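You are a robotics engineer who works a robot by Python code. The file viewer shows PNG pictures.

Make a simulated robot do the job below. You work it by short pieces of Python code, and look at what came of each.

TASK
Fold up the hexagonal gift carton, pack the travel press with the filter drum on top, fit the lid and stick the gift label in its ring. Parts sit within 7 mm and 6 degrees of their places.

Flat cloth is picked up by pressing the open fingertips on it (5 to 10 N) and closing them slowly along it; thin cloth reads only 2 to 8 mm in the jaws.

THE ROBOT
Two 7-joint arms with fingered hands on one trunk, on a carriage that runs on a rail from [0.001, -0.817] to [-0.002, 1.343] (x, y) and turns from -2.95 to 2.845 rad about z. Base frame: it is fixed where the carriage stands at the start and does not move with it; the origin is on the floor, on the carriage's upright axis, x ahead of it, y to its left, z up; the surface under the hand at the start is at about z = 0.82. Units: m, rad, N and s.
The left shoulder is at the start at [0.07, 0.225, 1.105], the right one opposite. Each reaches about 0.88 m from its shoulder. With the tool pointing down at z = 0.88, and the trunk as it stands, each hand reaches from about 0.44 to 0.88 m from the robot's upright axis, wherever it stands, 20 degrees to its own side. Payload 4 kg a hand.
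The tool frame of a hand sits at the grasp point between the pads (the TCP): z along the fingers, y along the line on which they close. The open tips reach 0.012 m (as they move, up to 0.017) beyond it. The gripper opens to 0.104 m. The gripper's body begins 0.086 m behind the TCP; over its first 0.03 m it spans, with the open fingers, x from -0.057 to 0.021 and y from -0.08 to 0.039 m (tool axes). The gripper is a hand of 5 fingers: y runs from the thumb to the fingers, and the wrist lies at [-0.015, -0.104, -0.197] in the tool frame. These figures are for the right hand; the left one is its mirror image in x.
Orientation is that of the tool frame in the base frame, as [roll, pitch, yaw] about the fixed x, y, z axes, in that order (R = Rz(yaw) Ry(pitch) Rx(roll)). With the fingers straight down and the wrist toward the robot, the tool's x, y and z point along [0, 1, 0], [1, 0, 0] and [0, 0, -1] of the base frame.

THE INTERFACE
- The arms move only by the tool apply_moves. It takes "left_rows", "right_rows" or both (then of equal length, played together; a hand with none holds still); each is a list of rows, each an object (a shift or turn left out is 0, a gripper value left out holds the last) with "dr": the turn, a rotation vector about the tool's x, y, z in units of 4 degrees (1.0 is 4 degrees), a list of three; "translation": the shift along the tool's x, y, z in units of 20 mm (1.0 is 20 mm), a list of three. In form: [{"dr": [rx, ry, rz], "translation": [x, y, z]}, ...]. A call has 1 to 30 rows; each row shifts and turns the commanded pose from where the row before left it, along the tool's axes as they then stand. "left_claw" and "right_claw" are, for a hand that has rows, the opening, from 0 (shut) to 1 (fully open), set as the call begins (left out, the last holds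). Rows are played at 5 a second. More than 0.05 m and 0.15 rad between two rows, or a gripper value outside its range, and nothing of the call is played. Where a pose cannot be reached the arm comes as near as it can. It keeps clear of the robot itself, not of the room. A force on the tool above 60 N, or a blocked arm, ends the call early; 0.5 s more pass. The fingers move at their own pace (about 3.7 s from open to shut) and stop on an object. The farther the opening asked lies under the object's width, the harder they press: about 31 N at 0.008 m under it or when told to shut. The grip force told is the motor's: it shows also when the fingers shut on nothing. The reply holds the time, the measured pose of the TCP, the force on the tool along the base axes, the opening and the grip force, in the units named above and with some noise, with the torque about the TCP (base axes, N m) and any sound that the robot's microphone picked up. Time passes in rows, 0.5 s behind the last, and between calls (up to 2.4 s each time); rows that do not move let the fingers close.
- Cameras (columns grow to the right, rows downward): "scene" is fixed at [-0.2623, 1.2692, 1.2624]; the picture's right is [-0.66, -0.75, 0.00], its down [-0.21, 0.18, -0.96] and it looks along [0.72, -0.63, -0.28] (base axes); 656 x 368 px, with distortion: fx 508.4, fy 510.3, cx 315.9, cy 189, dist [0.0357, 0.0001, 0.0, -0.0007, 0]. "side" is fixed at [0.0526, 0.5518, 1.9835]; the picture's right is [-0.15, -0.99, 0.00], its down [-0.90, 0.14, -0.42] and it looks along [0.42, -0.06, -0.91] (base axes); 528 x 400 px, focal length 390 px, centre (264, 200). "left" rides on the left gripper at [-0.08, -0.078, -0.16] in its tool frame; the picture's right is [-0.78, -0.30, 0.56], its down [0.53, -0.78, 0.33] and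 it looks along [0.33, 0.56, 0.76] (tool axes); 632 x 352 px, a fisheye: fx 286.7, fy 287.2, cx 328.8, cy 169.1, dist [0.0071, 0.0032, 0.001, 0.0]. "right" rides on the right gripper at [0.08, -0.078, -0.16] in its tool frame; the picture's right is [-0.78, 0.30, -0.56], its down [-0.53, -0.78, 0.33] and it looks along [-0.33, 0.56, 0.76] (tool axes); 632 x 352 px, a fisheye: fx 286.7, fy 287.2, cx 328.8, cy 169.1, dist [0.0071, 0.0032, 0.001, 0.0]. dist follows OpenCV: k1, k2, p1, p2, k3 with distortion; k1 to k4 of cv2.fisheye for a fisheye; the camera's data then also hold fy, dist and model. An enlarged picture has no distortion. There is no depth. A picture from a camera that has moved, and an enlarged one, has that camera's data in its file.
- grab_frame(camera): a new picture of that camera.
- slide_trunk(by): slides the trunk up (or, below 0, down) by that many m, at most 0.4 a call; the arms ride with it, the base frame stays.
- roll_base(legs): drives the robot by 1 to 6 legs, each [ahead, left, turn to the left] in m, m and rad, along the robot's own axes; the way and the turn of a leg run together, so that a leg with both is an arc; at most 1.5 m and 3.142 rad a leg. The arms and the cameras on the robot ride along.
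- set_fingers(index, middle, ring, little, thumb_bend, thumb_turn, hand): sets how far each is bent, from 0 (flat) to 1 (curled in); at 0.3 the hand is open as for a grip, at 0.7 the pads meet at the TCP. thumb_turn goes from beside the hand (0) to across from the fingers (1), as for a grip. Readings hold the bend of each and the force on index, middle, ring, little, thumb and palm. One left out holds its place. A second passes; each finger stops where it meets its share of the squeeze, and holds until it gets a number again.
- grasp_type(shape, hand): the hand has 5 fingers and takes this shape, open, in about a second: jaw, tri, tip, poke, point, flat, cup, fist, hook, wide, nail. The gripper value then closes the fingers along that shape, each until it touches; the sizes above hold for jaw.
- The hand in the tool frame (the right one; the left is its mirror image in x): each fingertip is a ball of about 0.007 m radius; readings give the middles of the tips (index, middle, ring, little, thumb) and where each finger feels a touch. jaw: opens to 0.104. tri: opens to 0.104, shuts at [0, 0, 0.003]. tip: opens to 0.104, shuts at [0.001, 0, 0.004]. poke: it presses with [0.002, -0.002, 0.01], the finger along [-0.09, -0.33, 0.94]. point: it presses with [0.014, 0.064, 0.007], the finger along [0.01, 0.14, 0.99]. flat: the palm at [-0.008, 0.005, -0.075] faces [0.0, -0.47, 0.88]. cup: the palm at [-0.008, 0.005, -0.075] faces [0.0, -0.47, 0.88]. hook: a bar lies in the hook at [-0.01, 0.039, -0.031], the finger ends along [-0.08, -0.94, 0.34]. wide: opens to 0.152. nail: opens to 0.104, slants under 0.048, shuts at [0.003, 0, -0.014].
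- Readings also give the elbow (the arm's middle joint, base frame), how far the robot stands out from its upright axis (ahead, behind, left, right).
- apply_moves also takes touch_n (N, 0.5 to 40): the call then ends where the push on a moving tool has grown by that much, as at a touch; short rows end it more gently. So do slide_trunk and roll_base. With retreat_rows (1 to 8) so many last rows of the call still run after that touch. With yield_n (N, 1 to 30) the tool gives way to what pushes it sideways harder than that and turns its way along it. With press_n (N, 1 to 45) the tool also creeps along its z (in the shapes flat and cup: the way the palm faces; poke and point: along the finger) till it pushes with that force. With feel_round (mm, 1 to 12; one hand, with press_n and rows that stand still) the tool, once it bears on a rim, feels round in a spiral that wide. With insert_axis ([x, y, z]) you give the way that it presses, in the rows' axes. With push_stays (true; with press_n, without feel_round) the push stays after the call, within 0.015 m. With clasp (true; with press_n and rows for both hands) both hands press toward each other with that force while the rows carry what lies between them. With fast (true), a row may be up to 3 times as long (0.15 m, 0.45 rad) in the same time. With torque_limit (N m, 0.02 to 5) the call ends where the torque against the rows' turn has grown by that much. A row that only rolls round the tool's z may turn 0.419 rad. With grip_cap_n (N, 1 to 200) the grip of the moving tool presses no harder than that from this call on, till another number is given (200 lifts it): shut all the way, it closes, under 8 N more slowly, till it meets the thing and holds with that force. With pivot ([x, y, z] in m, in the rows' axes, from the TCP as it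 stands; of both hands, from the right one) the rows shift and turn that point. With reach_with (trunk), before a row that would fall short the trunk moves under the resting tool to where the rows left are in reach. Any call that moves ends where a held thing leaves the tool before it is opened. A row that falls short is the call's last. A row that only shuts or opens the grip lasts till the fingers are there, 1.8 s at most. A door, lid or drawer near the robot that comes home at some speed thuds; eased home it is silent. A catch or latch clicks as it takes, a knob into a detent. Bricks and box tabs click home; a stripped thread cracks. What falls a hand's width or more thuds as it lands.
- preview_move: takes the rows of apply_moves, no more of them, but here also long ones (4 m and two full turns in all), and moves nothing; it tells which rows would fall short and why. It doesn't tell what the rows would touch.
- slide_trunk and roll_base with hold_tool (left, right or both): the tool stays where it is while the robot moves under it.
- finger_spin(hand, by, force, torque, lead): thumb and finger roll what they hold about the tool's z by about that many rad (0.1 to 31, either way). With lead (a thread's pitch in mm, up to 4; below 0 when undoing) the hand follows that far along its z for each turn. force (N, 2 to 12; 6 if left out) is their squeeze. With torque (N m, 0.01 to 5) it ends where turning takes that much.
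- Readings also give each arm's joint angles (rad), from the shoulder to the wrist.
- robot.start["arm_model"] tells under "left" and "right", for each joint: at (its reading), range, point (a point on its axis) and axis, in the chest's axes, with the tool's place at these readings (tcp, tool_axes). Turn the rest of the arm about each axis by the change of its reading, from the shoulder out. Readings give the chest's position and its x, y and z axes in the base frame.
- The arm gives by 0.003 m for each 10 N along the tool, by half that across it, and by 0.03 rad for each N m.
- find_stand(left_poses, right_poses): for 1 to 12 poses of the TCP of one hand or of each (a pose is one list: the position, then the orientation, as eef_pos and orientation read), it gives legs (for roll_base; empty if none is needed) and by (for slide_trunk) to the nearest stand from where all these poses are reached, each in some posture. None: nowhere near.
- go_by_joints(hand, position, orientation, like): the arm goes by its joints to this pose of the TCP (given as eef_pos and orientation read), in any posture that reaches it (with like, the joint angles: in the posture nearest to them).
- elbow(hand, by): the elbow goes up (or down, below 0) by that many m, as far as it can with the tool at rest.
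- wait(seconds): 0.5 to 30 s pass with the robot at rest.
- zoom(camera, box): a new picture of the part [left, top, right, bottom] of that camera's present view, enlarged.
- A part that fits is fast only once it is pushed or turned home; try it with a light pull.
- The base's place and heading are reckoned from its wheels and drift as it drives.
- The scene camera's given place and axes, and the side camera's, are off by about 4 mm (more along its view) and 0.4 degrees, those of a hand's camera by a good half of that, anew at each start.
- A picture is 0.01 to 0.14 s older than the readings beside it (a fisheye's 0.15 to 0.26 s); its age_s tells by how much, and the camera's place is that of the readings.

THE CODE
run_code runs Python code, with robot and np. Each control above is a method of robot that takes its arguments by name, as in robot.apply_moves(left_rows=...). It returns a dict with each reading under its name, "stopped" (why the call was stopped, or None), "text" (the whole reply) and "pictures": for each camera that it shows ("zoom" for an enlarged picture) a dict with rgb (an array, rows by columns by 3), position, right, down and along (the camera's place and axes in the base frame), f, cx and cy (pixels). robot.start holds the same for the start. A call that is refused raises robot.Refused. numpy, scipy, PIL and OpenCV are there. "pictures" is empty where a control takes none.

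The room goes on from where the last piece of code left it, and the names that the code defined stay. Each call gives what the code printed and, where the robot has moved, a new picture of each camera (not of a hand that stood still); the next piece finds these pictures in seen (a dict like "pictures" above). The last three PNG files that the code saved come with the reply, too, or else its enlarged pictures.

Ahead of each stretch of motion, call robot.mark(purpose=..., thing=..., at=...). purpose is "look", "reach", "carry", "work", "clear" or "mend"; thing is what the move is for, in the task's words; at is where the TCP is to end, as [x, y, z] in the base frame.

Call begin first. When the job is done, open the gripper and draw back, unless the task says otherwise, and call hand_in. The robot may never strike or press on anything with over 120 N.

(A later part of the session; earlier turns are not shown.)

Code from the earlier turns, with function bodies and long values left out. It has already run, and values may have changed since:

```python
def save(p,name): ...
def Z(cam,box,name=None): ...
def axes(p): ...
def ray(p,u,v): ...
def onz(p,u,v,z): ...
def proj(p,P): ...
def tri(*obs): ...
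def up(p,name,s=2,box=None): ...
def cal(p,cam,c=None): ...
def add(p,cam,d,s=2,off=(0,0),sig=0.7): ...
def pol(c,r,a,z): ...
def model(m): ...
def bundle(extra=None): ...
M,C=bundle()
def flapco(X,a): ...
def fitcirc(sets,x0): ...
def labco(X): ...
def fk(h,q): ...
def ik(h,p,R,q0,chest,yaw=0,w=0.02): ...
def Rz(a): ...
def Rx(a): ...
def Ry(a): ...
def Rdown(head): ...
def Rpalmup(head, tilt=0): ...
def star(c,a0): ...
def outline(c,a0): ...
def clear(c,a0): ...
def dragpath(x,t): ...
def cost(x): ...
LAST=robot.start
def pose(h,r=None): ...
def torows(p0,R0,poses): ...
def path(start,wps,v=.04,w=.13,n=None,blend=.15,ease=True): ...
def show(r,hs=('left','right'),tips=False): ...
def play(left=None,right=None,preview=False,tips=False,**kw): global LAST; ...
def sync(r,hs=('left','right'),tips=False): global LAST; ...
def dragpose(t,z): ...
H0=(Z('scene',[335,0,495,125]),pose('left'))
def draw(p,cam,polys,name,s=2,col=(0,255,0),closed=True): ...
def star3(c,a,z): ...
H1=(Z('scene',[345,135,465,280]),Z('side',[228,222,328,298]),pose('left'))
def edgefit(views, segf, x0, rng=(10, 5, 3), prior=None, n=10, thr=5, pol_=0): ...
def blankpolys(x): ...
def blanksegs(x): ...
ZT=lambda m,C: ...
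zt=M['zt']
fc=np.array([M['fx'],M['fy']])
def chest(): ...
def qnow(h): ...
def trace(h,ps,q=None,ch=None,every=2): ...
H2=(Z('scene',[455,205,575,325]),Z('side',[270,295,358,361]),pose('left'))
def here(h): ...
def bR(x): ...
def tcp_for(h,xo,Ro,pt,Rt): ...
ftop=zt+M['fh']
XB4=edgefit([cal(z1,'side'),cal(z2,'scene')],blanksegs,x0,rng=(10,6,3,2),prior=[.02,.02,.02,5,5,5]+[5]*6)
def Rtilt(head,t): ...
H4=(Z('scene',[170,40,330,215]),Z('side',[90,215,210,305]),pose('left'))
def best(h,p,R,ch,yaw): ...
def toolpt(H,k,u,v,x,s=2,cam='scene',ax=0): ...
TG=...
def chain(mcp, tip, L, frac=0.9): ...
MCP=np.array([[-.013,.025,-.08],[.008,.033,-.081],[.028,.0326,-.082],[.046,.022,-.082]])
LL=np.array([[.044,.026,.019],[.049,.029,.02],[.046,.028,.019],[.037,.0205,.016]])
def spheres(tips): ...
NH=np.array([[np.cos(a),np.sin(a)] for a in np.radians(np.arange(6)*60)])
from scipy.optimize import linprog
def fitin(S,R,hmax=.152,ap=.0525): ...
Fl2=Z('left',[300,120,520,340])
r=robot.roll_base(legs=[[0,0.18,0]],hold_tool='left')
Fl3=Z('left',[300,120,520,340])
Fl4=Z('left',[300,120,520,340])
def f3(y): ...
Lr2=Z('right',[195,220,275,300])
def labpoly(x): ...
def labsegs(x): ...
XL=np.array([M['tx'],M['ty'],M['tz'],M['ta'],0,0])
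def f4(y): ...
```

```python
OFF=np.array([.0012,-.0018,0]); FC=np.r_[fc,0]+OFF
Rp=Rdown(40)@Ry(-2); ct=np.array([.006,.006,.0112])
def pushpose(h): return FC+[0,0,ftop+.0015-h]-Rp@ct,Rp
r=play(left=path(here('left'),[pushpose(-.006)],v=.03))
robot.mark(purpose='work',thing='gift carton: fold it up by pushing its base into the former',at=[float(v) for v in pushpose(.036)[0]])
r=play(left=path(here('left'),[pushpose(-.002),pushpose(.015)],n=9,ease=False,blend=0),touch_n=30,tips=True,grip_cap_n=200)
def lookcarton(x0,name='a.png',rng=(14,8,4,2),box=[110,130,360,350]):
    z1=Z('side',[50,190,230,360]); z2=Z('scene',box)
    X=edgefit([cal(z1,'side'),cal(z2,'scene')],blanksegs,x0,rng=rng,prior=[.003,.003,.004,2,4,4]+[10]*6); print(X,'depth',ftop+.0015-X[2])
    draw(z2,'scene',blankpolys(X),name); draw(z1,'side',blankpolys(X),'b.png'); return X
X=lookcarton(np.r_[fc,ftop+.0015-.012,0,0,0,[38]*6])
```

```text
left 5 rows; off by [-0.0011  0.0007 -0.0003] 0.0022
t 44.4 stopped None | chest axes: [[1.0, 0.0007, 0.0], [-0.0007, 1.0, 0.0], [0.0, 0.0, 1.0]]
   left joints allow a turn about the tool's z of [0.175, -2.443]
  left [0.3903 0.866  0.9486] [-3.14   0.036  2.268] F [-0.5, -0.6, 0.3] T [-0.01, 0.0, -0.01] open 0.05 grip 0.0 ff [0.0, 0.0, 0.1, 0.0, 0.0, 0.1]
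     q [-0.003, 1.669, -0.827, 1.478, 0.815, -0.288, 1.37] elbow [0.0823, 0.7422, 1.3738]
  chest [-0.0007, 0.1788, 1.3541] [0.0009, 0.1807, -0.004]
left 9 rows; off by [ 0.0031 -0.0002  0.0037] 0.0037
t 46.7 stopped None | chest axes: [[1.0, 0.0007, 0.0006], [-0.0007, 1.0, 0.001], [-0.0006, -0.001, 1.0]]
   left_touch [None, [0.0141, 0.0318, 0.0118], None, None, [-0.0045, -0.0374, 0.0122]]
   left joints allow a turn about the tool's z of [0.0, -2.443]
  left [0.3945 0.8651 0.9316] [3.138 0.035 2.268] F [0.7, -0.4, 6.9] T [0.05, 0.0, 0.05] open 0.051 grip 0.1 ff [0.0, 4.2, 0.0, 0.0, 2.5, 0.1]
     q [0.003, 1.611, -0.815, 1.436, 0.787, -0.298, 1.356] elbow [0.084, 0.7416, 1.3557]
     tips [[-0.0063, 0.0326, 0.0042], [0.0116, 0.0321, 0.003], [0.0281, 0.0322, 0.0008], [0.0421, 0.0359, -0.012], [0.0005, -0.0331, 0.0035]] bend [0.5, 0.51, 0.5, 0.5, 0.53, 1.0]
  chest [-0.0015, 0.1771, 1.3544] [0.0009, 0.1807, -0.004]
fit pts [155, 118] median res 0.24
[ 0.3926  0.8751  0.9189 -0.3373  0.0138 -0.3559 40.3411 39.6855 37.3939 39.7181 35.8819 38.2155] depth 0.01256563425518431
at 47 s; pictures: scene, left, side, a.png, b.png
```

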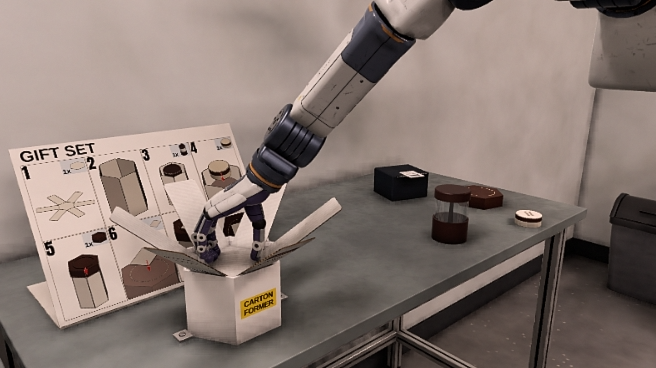

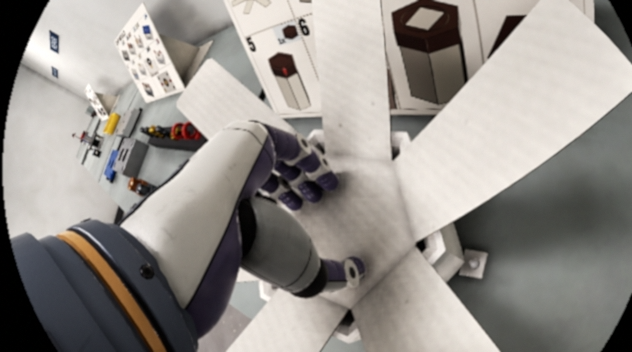

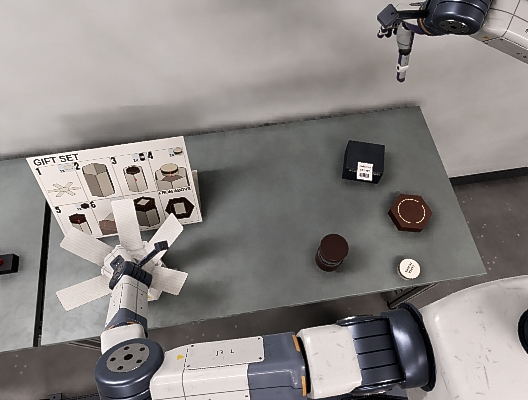

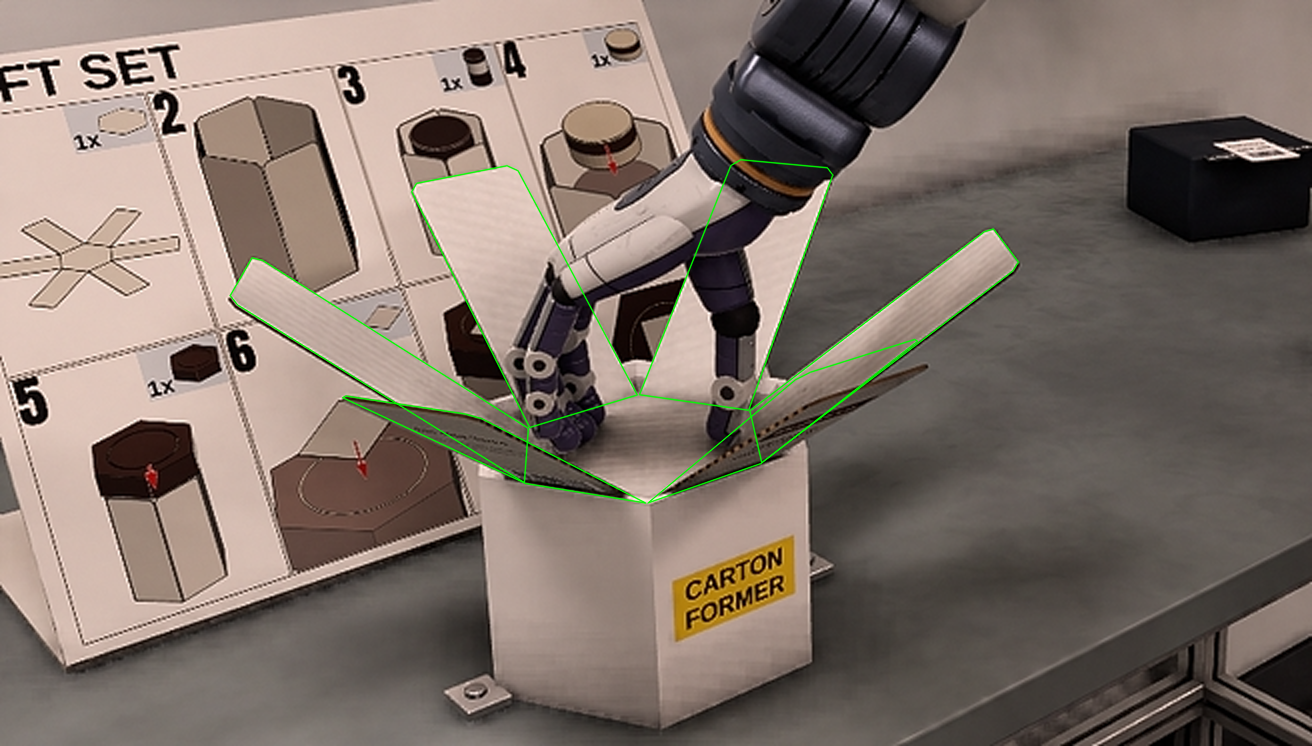

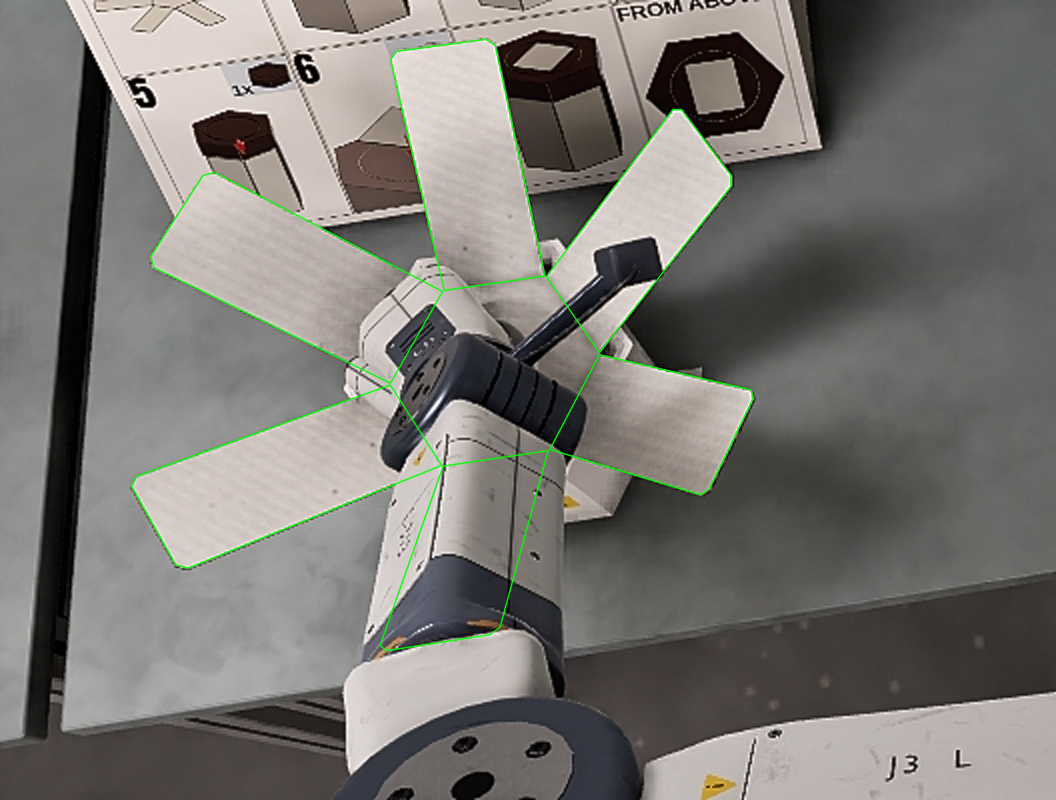

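```python
p,R=here('left')
r=play(left=path((p,R),[(p+[-.0015,0,-.008],R),(p+[-.002,0,-.023],R)],n=8,ease=False,blend=0),touch_n=20,tips=True)
X=lookcarton(np.r_[fc,ftop+.0015-.0355,0,0,0,[72]*6])
```

```text
left 8 rows; off by [-0.001   0.001  -0.0012] 0.0025
t 48.8 stopped None | chest axes: [[1.0, 0.0007, 0.0002], [-0.0007, 1.0, 0.0004], [-0.0002, -0.0004, 1.0]]
   left_touch [None, [0.0157, 0.0332, 0.0115], None, None, [-0.0036, -0.0352, 0.0128]]
   left joints allow a turn about the tool's z of [0.0, -2.269]
  left [0.3915 0.8661 0.9074] [3.14  0.034 2.267] F [0.8, 0.5, 3.1] T [0.07, -0.06, 0.01] open 0.0502 grip 5.5 ff [0.0, 2.7, 0.0, 0.0, 0.4, 0.0]
     q [0.002, 1.546, -0.815, 1.388, 0.733, -0.291, 1.367] elbow [0.0841, 0.7388, 1.3299]
     tips [[-0.0066, 0.0309, 0.0035], [0.0111, 0.0339, 0.0039], [0.0281, 0.0322, 0.0008], [0.0421, 0.0359, -0.012], [0.0002, -0.0309, 0.0029]] bend [0.51, 0.49, 0.5, 0.5, 0.52, 1.0]
  chest [0.0002, 0.1778, 1.3537] [0.0009, 0.1808, -0.004]
fit pts [122, 91] median res 0.29
[ 0.391   0.8768  0.8951 -0.0213  0.3897  0.1696 75.5057 75.04   77.9731 74.127  70.9503 71.9816] depth 0.03640497249970209
at 49 s; pictures: scene, left, side, a.png, b.png
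```

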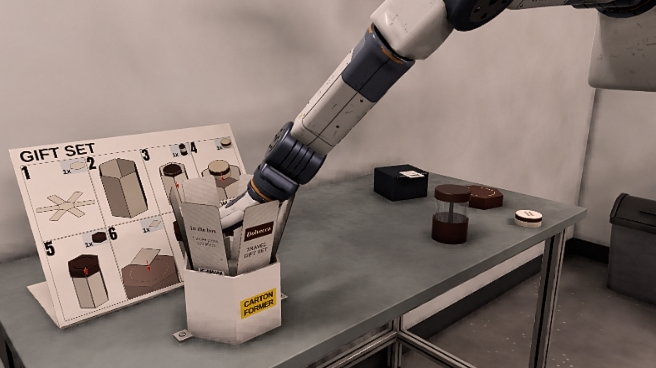

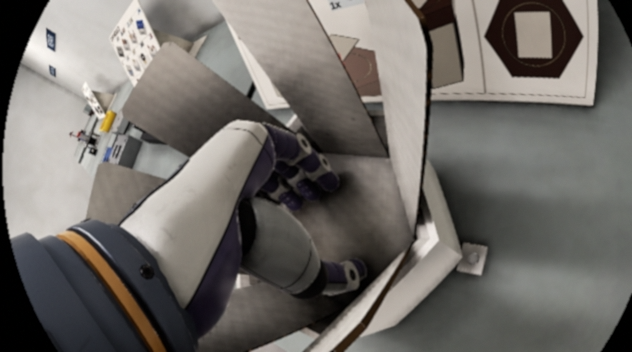

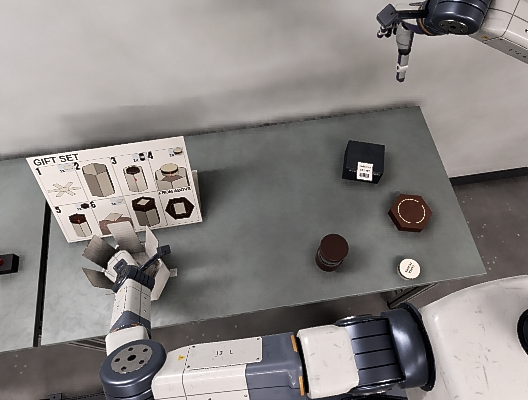

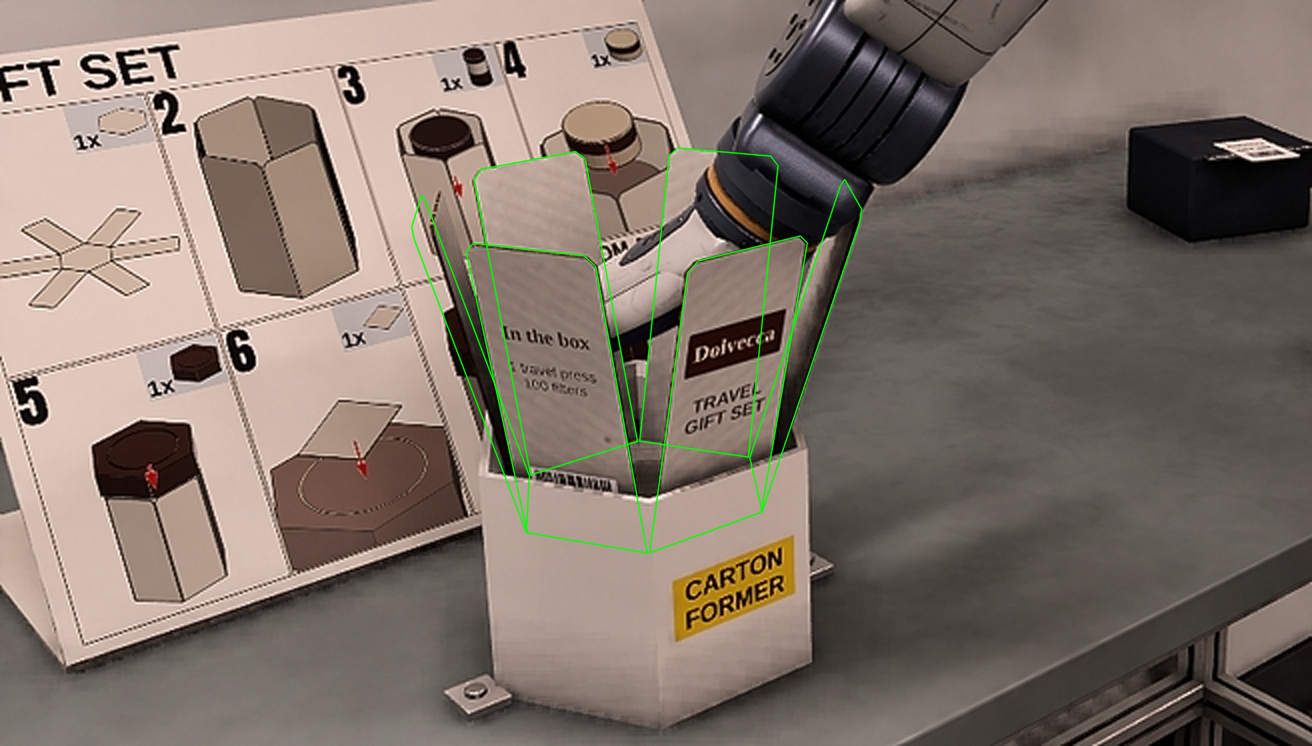

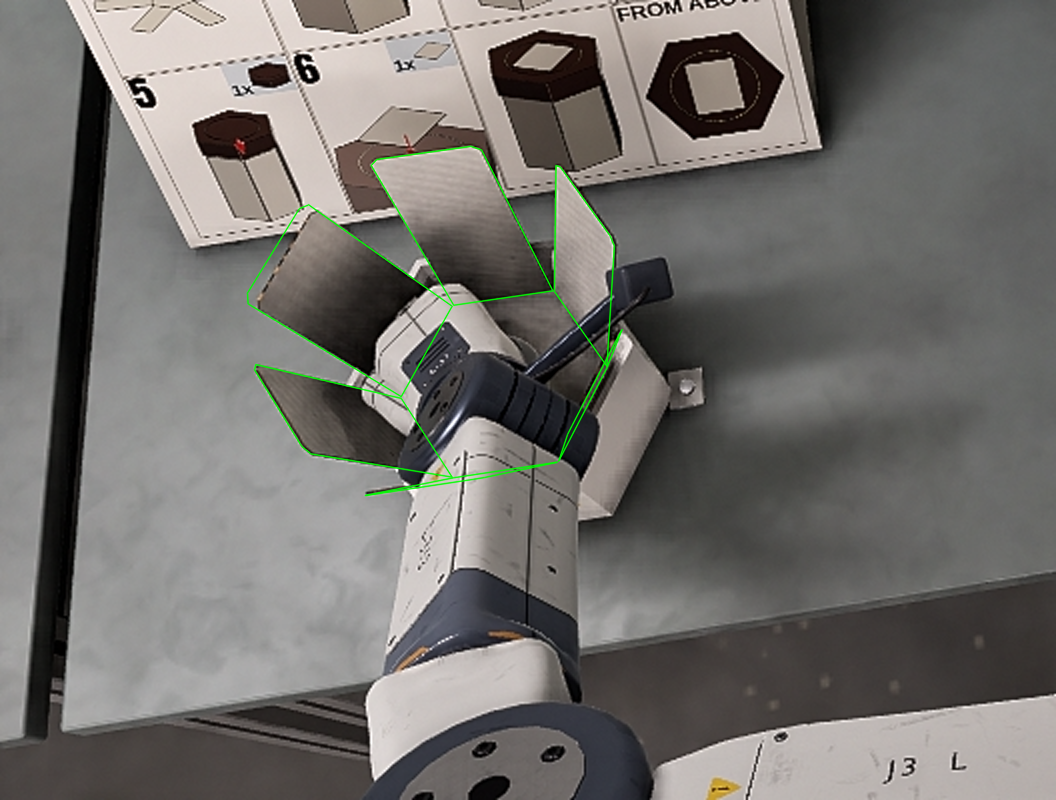

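```python
p,R=here('left'); mt=np.array(LAST['left_fingertips'][1]); tipw=p+R@mt
R2=Rtilt(40,8)
r=play(left=path((p,R),[(tipw+np.r_[-.010*np.array([np.cos(.7),np.sin(.7)]),.006]-R2@mt,R2)],n=4))
r=robot.set_fingers(thumb_bend=0.8,hand='left'); sync(r,['left'],tips=True)
X=lookcarton(X)
S=spheres(r['left_fingertips'])
for t in (22,24,26,28,30):
    R=Rtilt(40,t); x,z0=fitin(S,R); print(t,x,Rz(-40)[:2,:2]@((R@r['left_fingertips'][1])[:2]+x[:2]))
```

```text
left 4 rows; off by [ 0.0002  0.0029 -0.0046] 0.044
t 49.8 stopped stopped in row 3 (left hand): the held thing left the tool; the commanded pose is now the measured one | stopped in row 3 (left hand): the held thing left the tool; the commanded pose is now the measured one
   left joints allow a turn about the tool's z of [0.0, -2.094]
   stopped in row 3 (left hand) the held thing left the tool; the commanded pose is now the measured one
  left [0.3849 0.863  0.9132] [-3.045  0.009  2.27 ] F [0.2, -1.0, 0.2] T [0.01, 0.0, 0.02] open 0.0519 grip 0.1 ff [0.1, 0.0, 0.0, 0.0, 0.1, 0.1]
     q [0.051, 1.55, -0.808, 1.375, 1.1, -0.386, 0.988] elbow [0.0854, 0.7427, 1.3324]
  chest [0.0004, 0.1782, 1.3537] [0.0009, 0.1807, -0.004]
t 50.8 stopped None | chest axes: [[1.0, 0.0007, 0.0], [-0.0007, 1.0, 0.0], [0.0, 0.0, 1.0]]
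   left_mean force [-0.03, 0.0, -0.19]
   right_mean force [-0.29, 0.13, 0.1]
  left [0.385  0.8631 0.9133] [-3.047  0.011  2.27 ] F [0.6, -0.3, 0.7] T [-0.01, -0.04, -0.01] open 0.0092 grip 0.1 ff [0.1, 0.0, 0.1, 0.0, 0.0, 0.1]
     q [0.049, 1.552, -0.808, 1.375, 1.098, -0.386, 0.99] elbow [0.0854, 0.7427, 1.3324]
     tips [[-0.0067, 0.0332, 0.0041], [0.0109, 0.0337, 0.0037], [0.0281, 0.0322, 0.0008], [0.0421, 0.0359, -0.012], [-0.0061, 0.0099, -0.0052]] bend [0.5, 0.5, 0.5, 0.5, 0.81, 1.0]
  chest [0.0005, 0.1783, 1.3537] [0.0009, 0.1807, -0.004]
fit pts [125, 95] median res 0.26
[ 0.3911  0.8767  0.8946  0.068   0.4894  0.034  76.0325 76.2552 77.8839 74.3405 71.5847 72.7049] depth 0.0368764260617912
22 [-0.0112 -0.0272  0.0026] [ 0.0038 -0.0027]
24 [-0.0137 -0.0288  0.0034] [ 0.0002 -0.0024]
26 [-0.0162 -0.0309  0.0042] [-0.0036 -0.0024]
28 [-0.0185 -0.0335  0.0049] [-0.0076 -0.0029]
30 [-0.02   -0.0348  0.0049] [-0.0103 -0.0029]
at 51 s; pictures: scene, left, side, a.png, b.png
```

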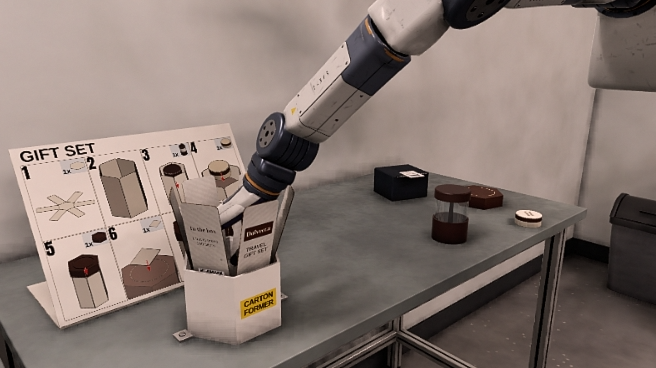

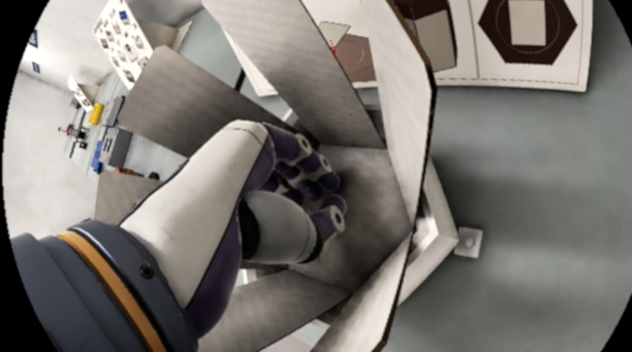

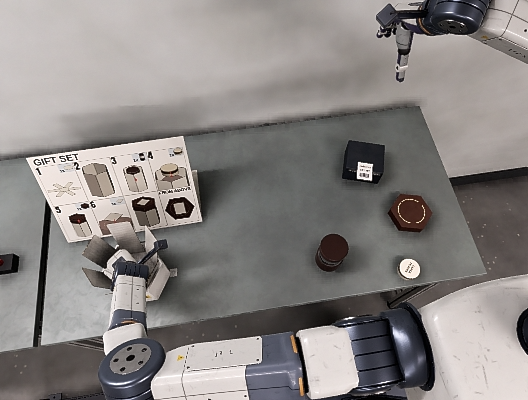

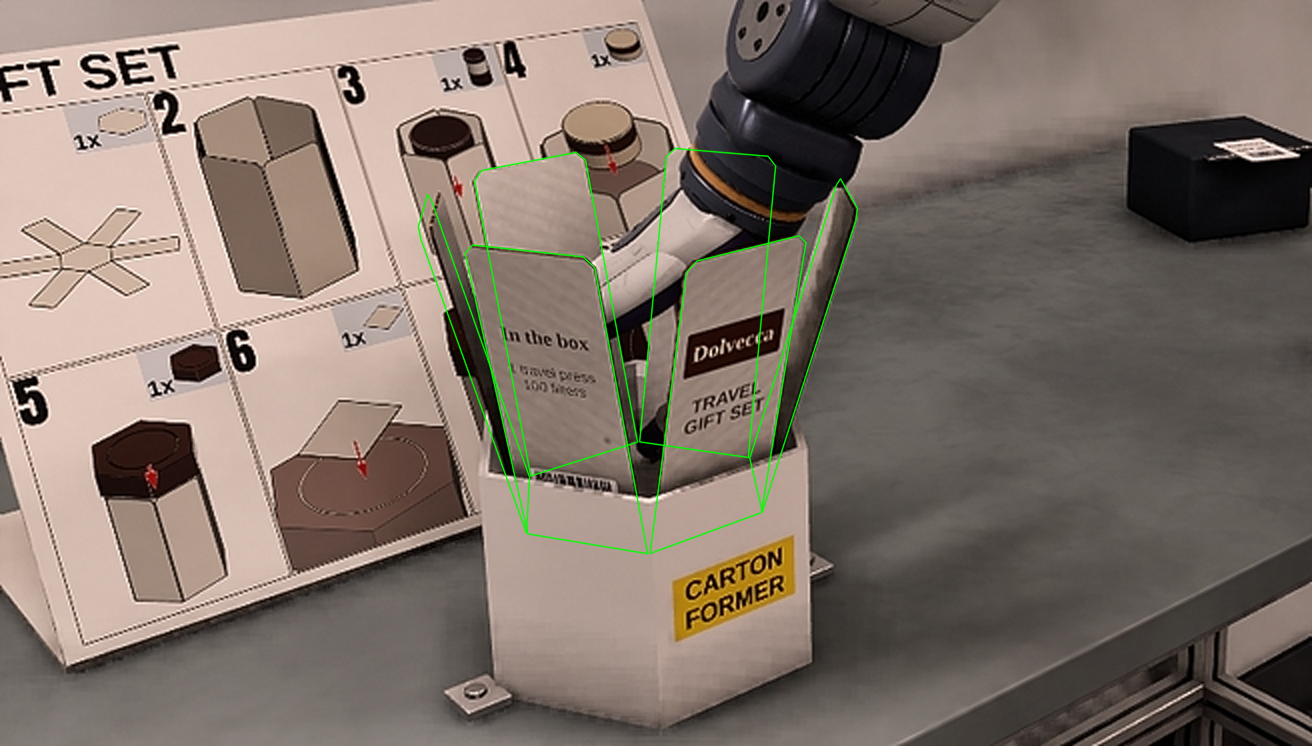

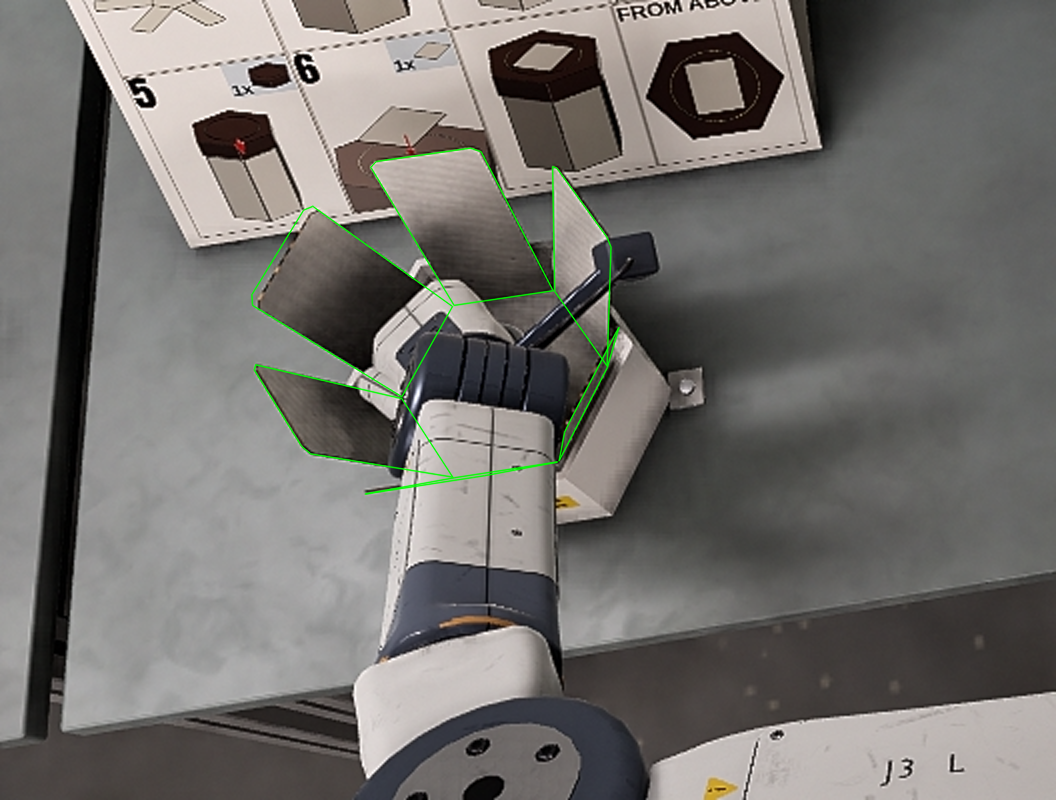

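```python
Rq=Rtilt(40,26); xq,z0=fitin(S,Rq)
def push2(h): return FC+[xq[0],xq[1],ftop+.0015-h-z0],Rq
robot.mark(purpose='work',thing='gift carton: push its base to the bottom of the former',at=[float(v) for v in push2(.11)[0]])
pp=path(here('left'),[push2(.031)],w=.09); trace('left',pp+[push2(.07),push2(.11)],every=3)
r=play(left=pp)
r=play(left=path(here('left'),[push2(.036),push2(.07)],n=9,ease=False,blend=0),touch_n=14,tips=True)
X=lookcarton(np.r_[fc,ftop+.0015-.07,0,0,0,[87]*6],box=[140,160,330,350])
```

```text
0 tcp [0.384 0.861 0.914] q [ 0.06  1.55 -0.8   1.37  1.2  -0.41  0.89] err 0.0 elb [0.09 0.74 1.33] wr [0.33 0.84 1.08] cam [0.39 0.76 1.08]
3 tcp [0.379 0.848 0.922] q [ 0.16  1.48 -0.73  1.26  1.5  -0.74  0.5 ] err 0.0 elb [0.09 0.74 1.31] wr [0.36 0.85 1.09] cam [0.42 0.78 1.1 ]
6 tcp [0.376 0.843 0.887] q [ 0.25  1.33 -0.72  1.09  1.49 -0.88  0.38] err 0.0 elb [0.11 0.73 1.27] wr [0.37 0.86 1.06] cam [0.43 0.78 1.07]
7 tcp [0.376 0.843 0.847] q [ 0.27  1.23 -0.73  0.97  1.46 -0.85  0.32] err 0.0 elb [0.12 0.72 1.24] wr [0.37 0.86 1.02] cam [0.43 0.78 1.03]
left 6 rows; off by [ 0.0003 -0.0016 -0.0015] 0.0053
t 52.4 stopped None | chest axes: [[1.0, 0.0008, -0.0001], [-0.0008, 1.0, 0.0], [0.0001, 0.0, 1.0]]
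   left joints allow a turn about the tool's z of [1.047, -1.745]
  left [0.3766 0.8409 0.9247] [-2.686 -0.005  2.269] F [0.5, 0.0, 0.9] T [0.03, -0.01, 0.01] open 0.0091 grip 0.0 ff [0.0, 0.1, 0.1, 0.1, 0.0, 0.1]
     q [0.237, 1.419, -0.698, 1.182, 1.511, -0.918, 0.419] elbow [0.1012, 0.7403, 1.2959]
  chest [0.0006, 0.1783, 1.3537] [0.0009, 0.1808, -0.004]
left 9 rows; off by [ 0.0005 -0.0003  0.0012] 0.0075
t 54.7 stopped None | chest axes: [[1.0, 0.0007, -0.0001], [-0.0007, 1.0, 0.0002], [0.0001, -0.0002, 1.0]]
   left_touch [[-0.0002, 0.0342, 0.0119], [0.0122, 0.0349, 0.0106], None, None, None]
   left joints allow a turn about the tool's z of [0.873, -1.571]
  left [0.3768 0.8422 0.8884] [-2.69   0.006  2.265] F [0.1, -0.8, 4.5] T [0.06, -0.04, -0.03] open 0.0082 grip 1.3 ff [1.3, 1.5, 0.0, 0.1, 0.0, 0.0]
     q [0.239, 1.333, -0.703, 1.091, 1.491, -0.876, 0.372] elbow [0.1081, 0.7288, 1.2682]
     tips [[-0.0063, 0.0326, 0.0043], [0.0111, 0.0329, 0.0031], [0.0281, 0.0322, 0.0008], [0.0421, 0.0359, -0.012], [-0.0063, 0.0108, -0.0051]] bend [0.51, 0.51, 0.5, 0.5, 0.81, 1.0]
  chest [0.0006, 0.178, 1.3537] [0.0009, 0.1807, -0.004]
fit pts [81, 83] median res 0.47
[ 0.3935  0.8764  0.8605 -1.9596  0.326   1.1205 84.5626 84.5501 89.0168 91.5637 87.9709 84.1774] depth 0.0709836939947801
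at 55 s; pictures: scene, left, side, a.png, b.png
```

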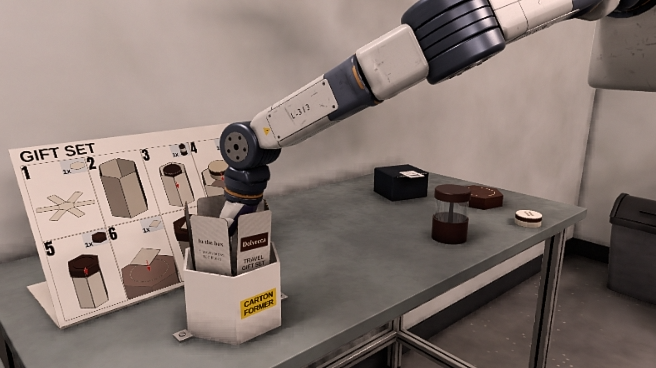

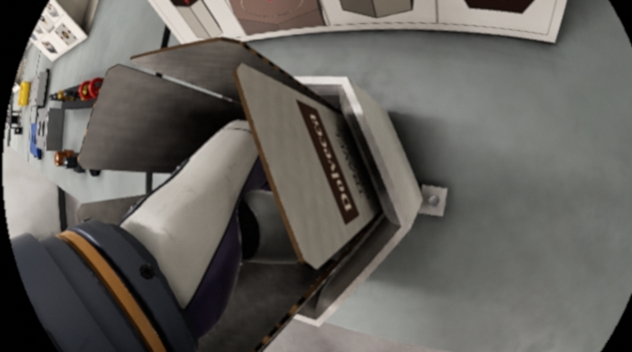

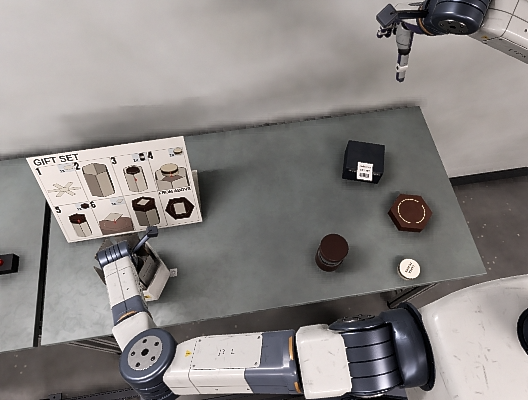

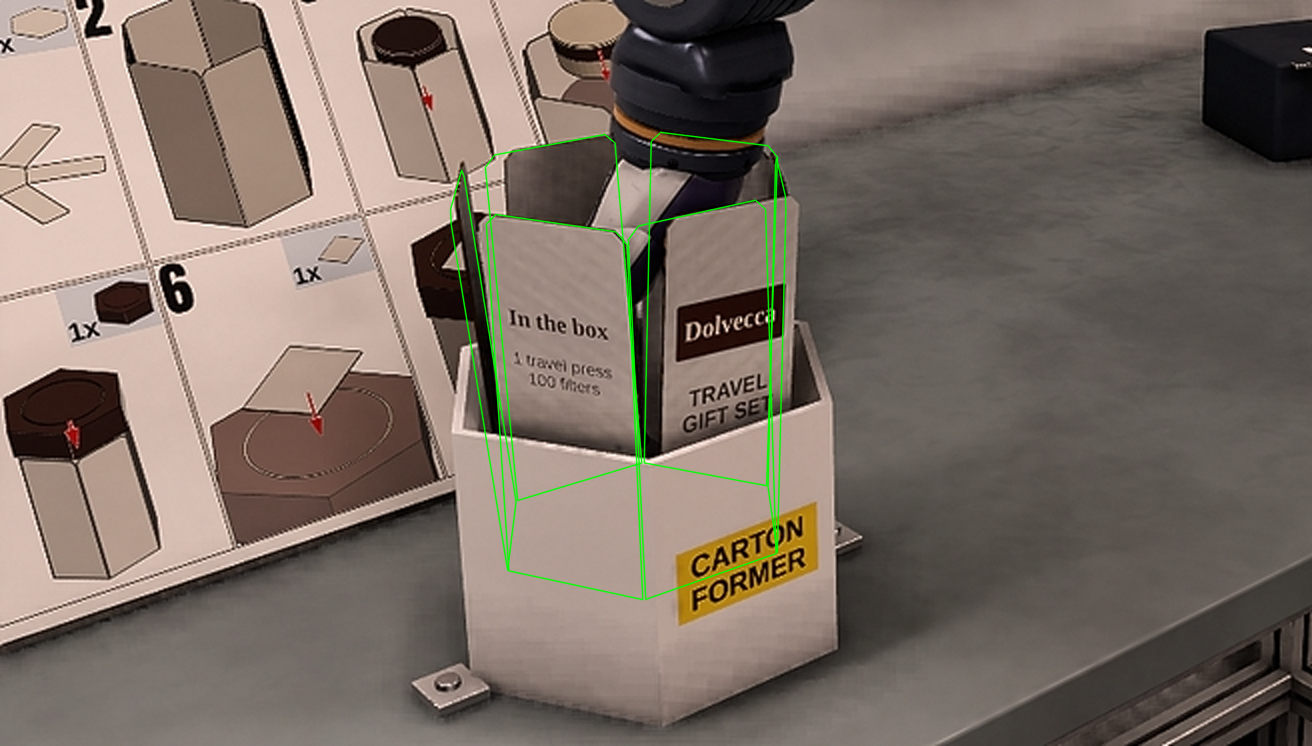

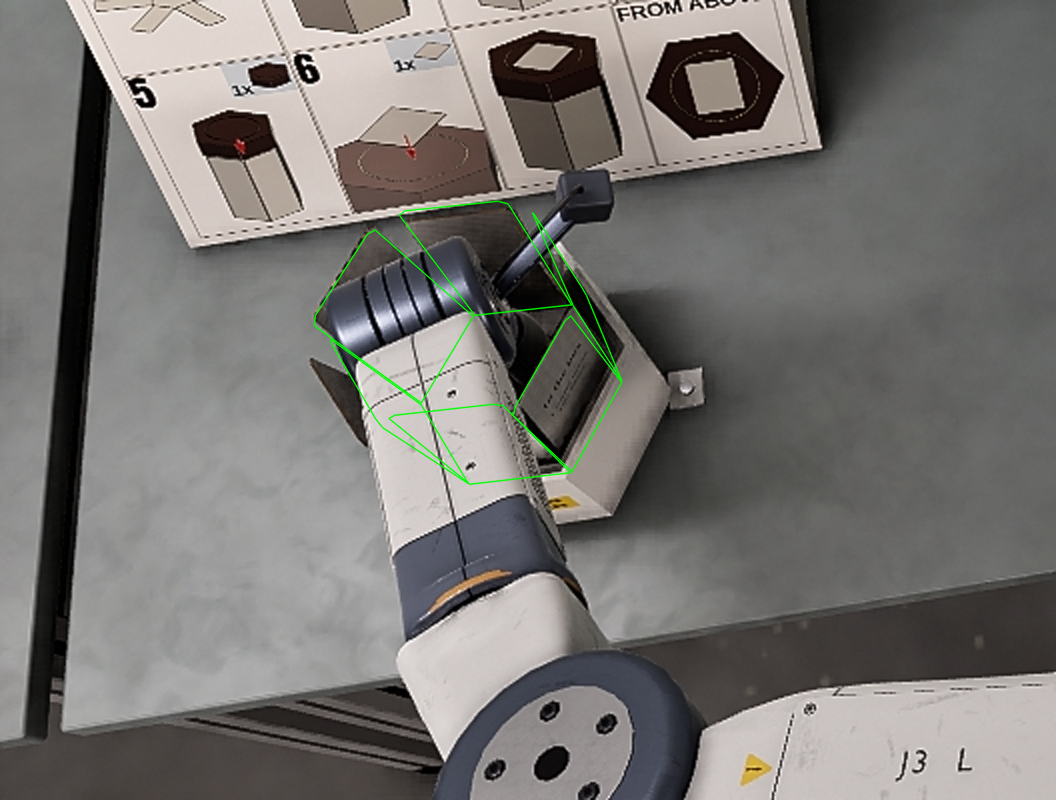

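```python
p,R=here('left')
r=play(left=path((p,R),[push2(.104),push2(.116)],n=12,ease=False,blend=0),touch_n=10,tips=True)
print('depth',ftop+.0015-(pose('left')[0][2]+z0))
X=lookcarton(np.r_[fc,zt+.0015,0,0,0,[89]*6],box=[150,190,320,350])
```

```text
left 12 rows; off by [0.0014 0.0021 0.0037] 0.0101
t 57.4 stopped None | chest axes: [[1.0, 0.0007, 0.0006], [-0.0007, 1.0, 0.0011], [-0.0006, -0.0011, 1.0]]
   left_touch [[-0.009, 0.0323, 0.0125], [0.0108, 0.0354, 0.0101], None, None, None]
   left joints allow a turn about the tool's z of [0.698, -1.396]
  left [0.3777 0.8446 0.8449] [-2.695  0.001  2.276] F [0.8, -0.1, 6.3] T [0.05, -0.17, 0.03] open 0.0065 grip 3.3 ff [5.7, 0.8, 0.1, 0.0, 0.0, 0.0]
     q [0.274, 1.21, -0.709, 0.944, 1.442, -0.846, 0.309] elbow [0.1176, 0.7174, 1.2309]
     tips [[-0.0063, 0.0302, 0.004], [0.0113, 0.0318, 0.0035], [0.0281, 0.0322, 0.0008], [0.0421, 0.0359, -0.012], [-0.0063, 0.0108, -0.0051]] bend [0.52, 0.51, 0.5, 0.5, 0.81, 1.0]
  chest [-0.0013, 0.178, 1.3541] [0.0009, 0.1807, -0.004]
depth 0.11229478966296691
fit pts [86, 81] median res 0.3
[ 0.3926  0.8766  0.8199  0.8276 -0.3466  0.5886 89.3103 89.0375 89.1087 89.8426 89.3056 84.001 ] depth 0.11157942627587347
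at 57 s; pictures: scene, left, side, a.png, b.png
```

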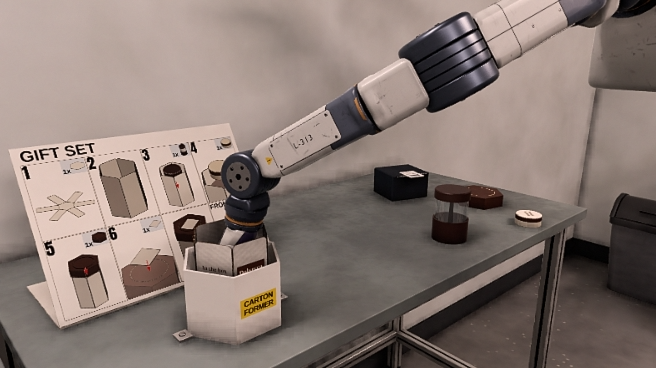

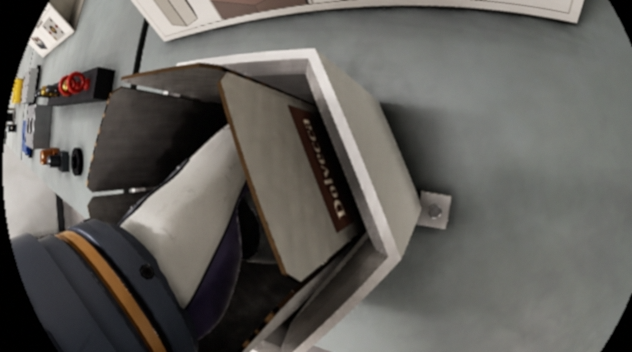

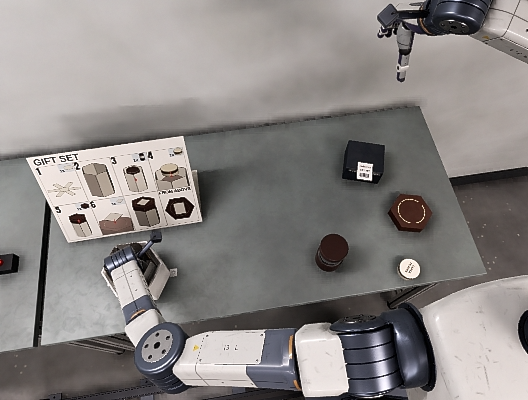

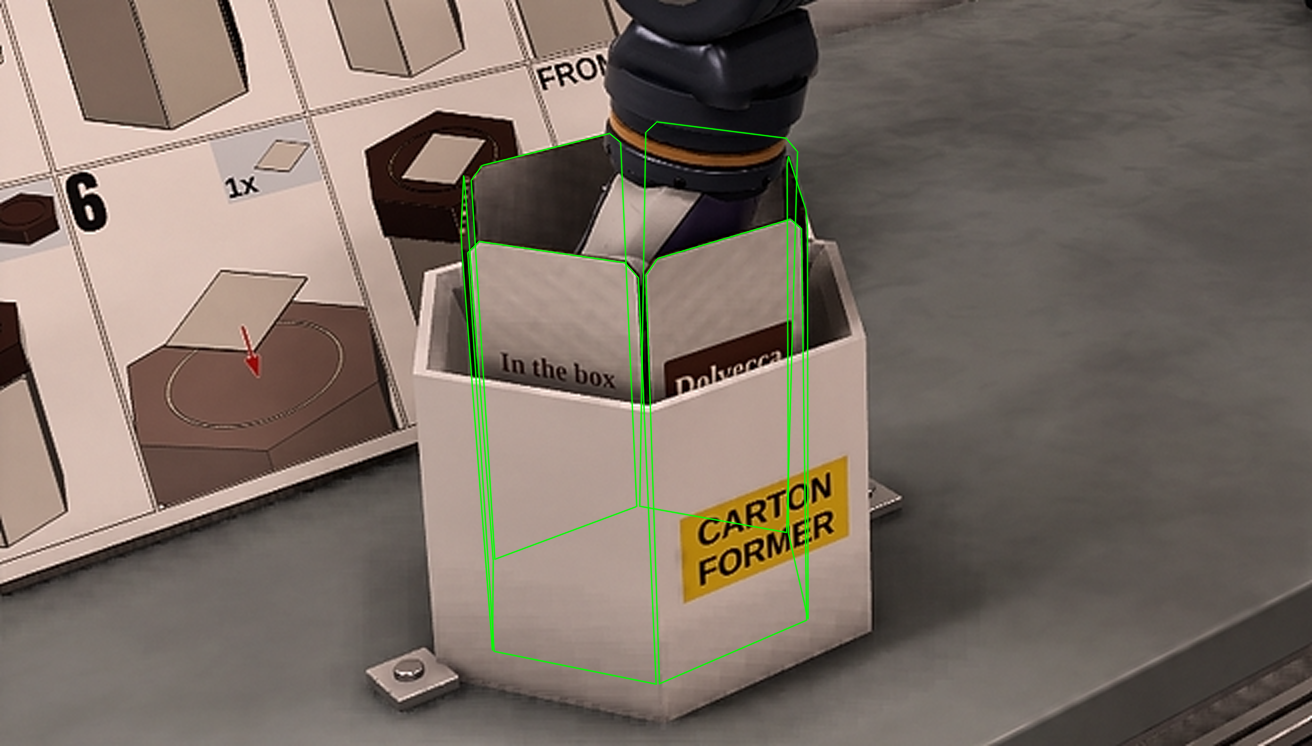

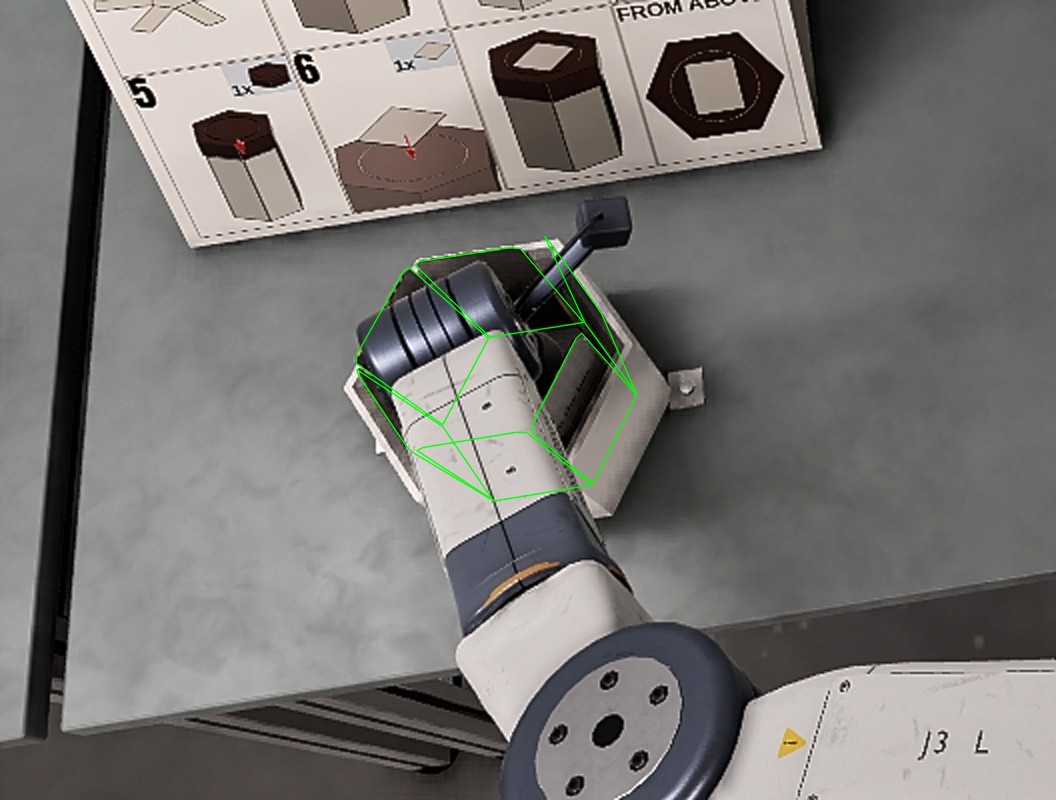

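```python
robot.mark(purpose='clear',thing='gift carton',at=[float(v) for v in push2(-.075)[0]])
pp=path(here('left'),[push2(.10),push2(-.075)],v=.018,blend=0); trace('left',pp,every=4)
r=play(left=pp,tips=True)
X=lookcarton(np.r_[fc,zt+.0015,0,0,0,[89.3]*6],box=[150,190,320,350])
Cl=Z('left',[200,60,460,320]); up(Cl,'c.png')
```

```text
0 tcp [0.377 0.843 0.853] q [ 0.27  1.23 -0.71  0.97  1.45 -0.86  0.32] err 0.0 elb [0.12 0.72 1.24] wr [0.37 0.86 1.02] cam [0.43 0.78 1.03]
4 tcp [0.376 0.843 0.922] q [ 0.23  1.41 -0.69  1.17  1.51 -0.91  0.41] err 0.0 elb [0.1  0.74 1.29] wr [0.37 0.86 1.09] cam [0.43 0.78 1.1 ]
8 tcp [0.376 0.843 0.991] q [ 0.23  1.56 -0.67  1.29  1.6  -0.97  0.44] err 0.0 elb [0.09 0.74 1.34] wr [0.37 0.86 1.16] cam [0.43 0.78 1.17]
11 tcp [0.376 0.843 1.032] q [ 0.25  1.64 -0.66  1.34  1.65 -1.02  0.44] err 0.0 elb [0.08 0.74 1.37] wr [0.37 0.86 1.2 ] cam [0.43 0.78 1.21]
left 12 rows; off by [-0.0003 -0.0014 -0.0037] 0.0117
t 60.2 stopped None | chest axes: [[1.0, 0.0007, 0.0], [-0.0007, 1.0, 0.0], [0.0, 0.0, 1.0]]
   left joints allow a turn about the tool's z of [1.222, -1.92]
  left [0.376  0.8411 1.0285] [-2.678 -0.005  2.265] F [0.0, 0.6, -0.9] T [0.01, -0.03, 0.01] open 0.0092 grip 0.0 ff [0.1, 0.1, 0.1, 0.0, 0.0, 0.0]
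     q [0.227, 1.634, -0.634, 1.335, 1.646, -1.028, 0.438] elbow [0.0815, 0.7436, 1.368]
     tips [[-0.0067, 0.033, 0.0039], [0.011, 0.0321, 0.0035], [0.0281, 0.0322, 0.0008], [0.0421, 0.0359, -0.012], [-0.0063, 0.0108, -0.0051]] bend [0.5, 0.5, 0.5, 0.5, 0.81, 1.0]
  chest [-0.0005, 0.178, 1.3537] [0.0009, 0.1807, -0.004]
fit pts [81, 78] median res 0.36
[ 0.3936  0.8705  0.82   -0.793  -0.1608 -2.0033 89.7033 90.7041 90.5213 88.8962 89.4994 82.2917] depth 0.11142146831919342
at 60 s; pictures: scene, left, side, a.png, b.png, c.png
```

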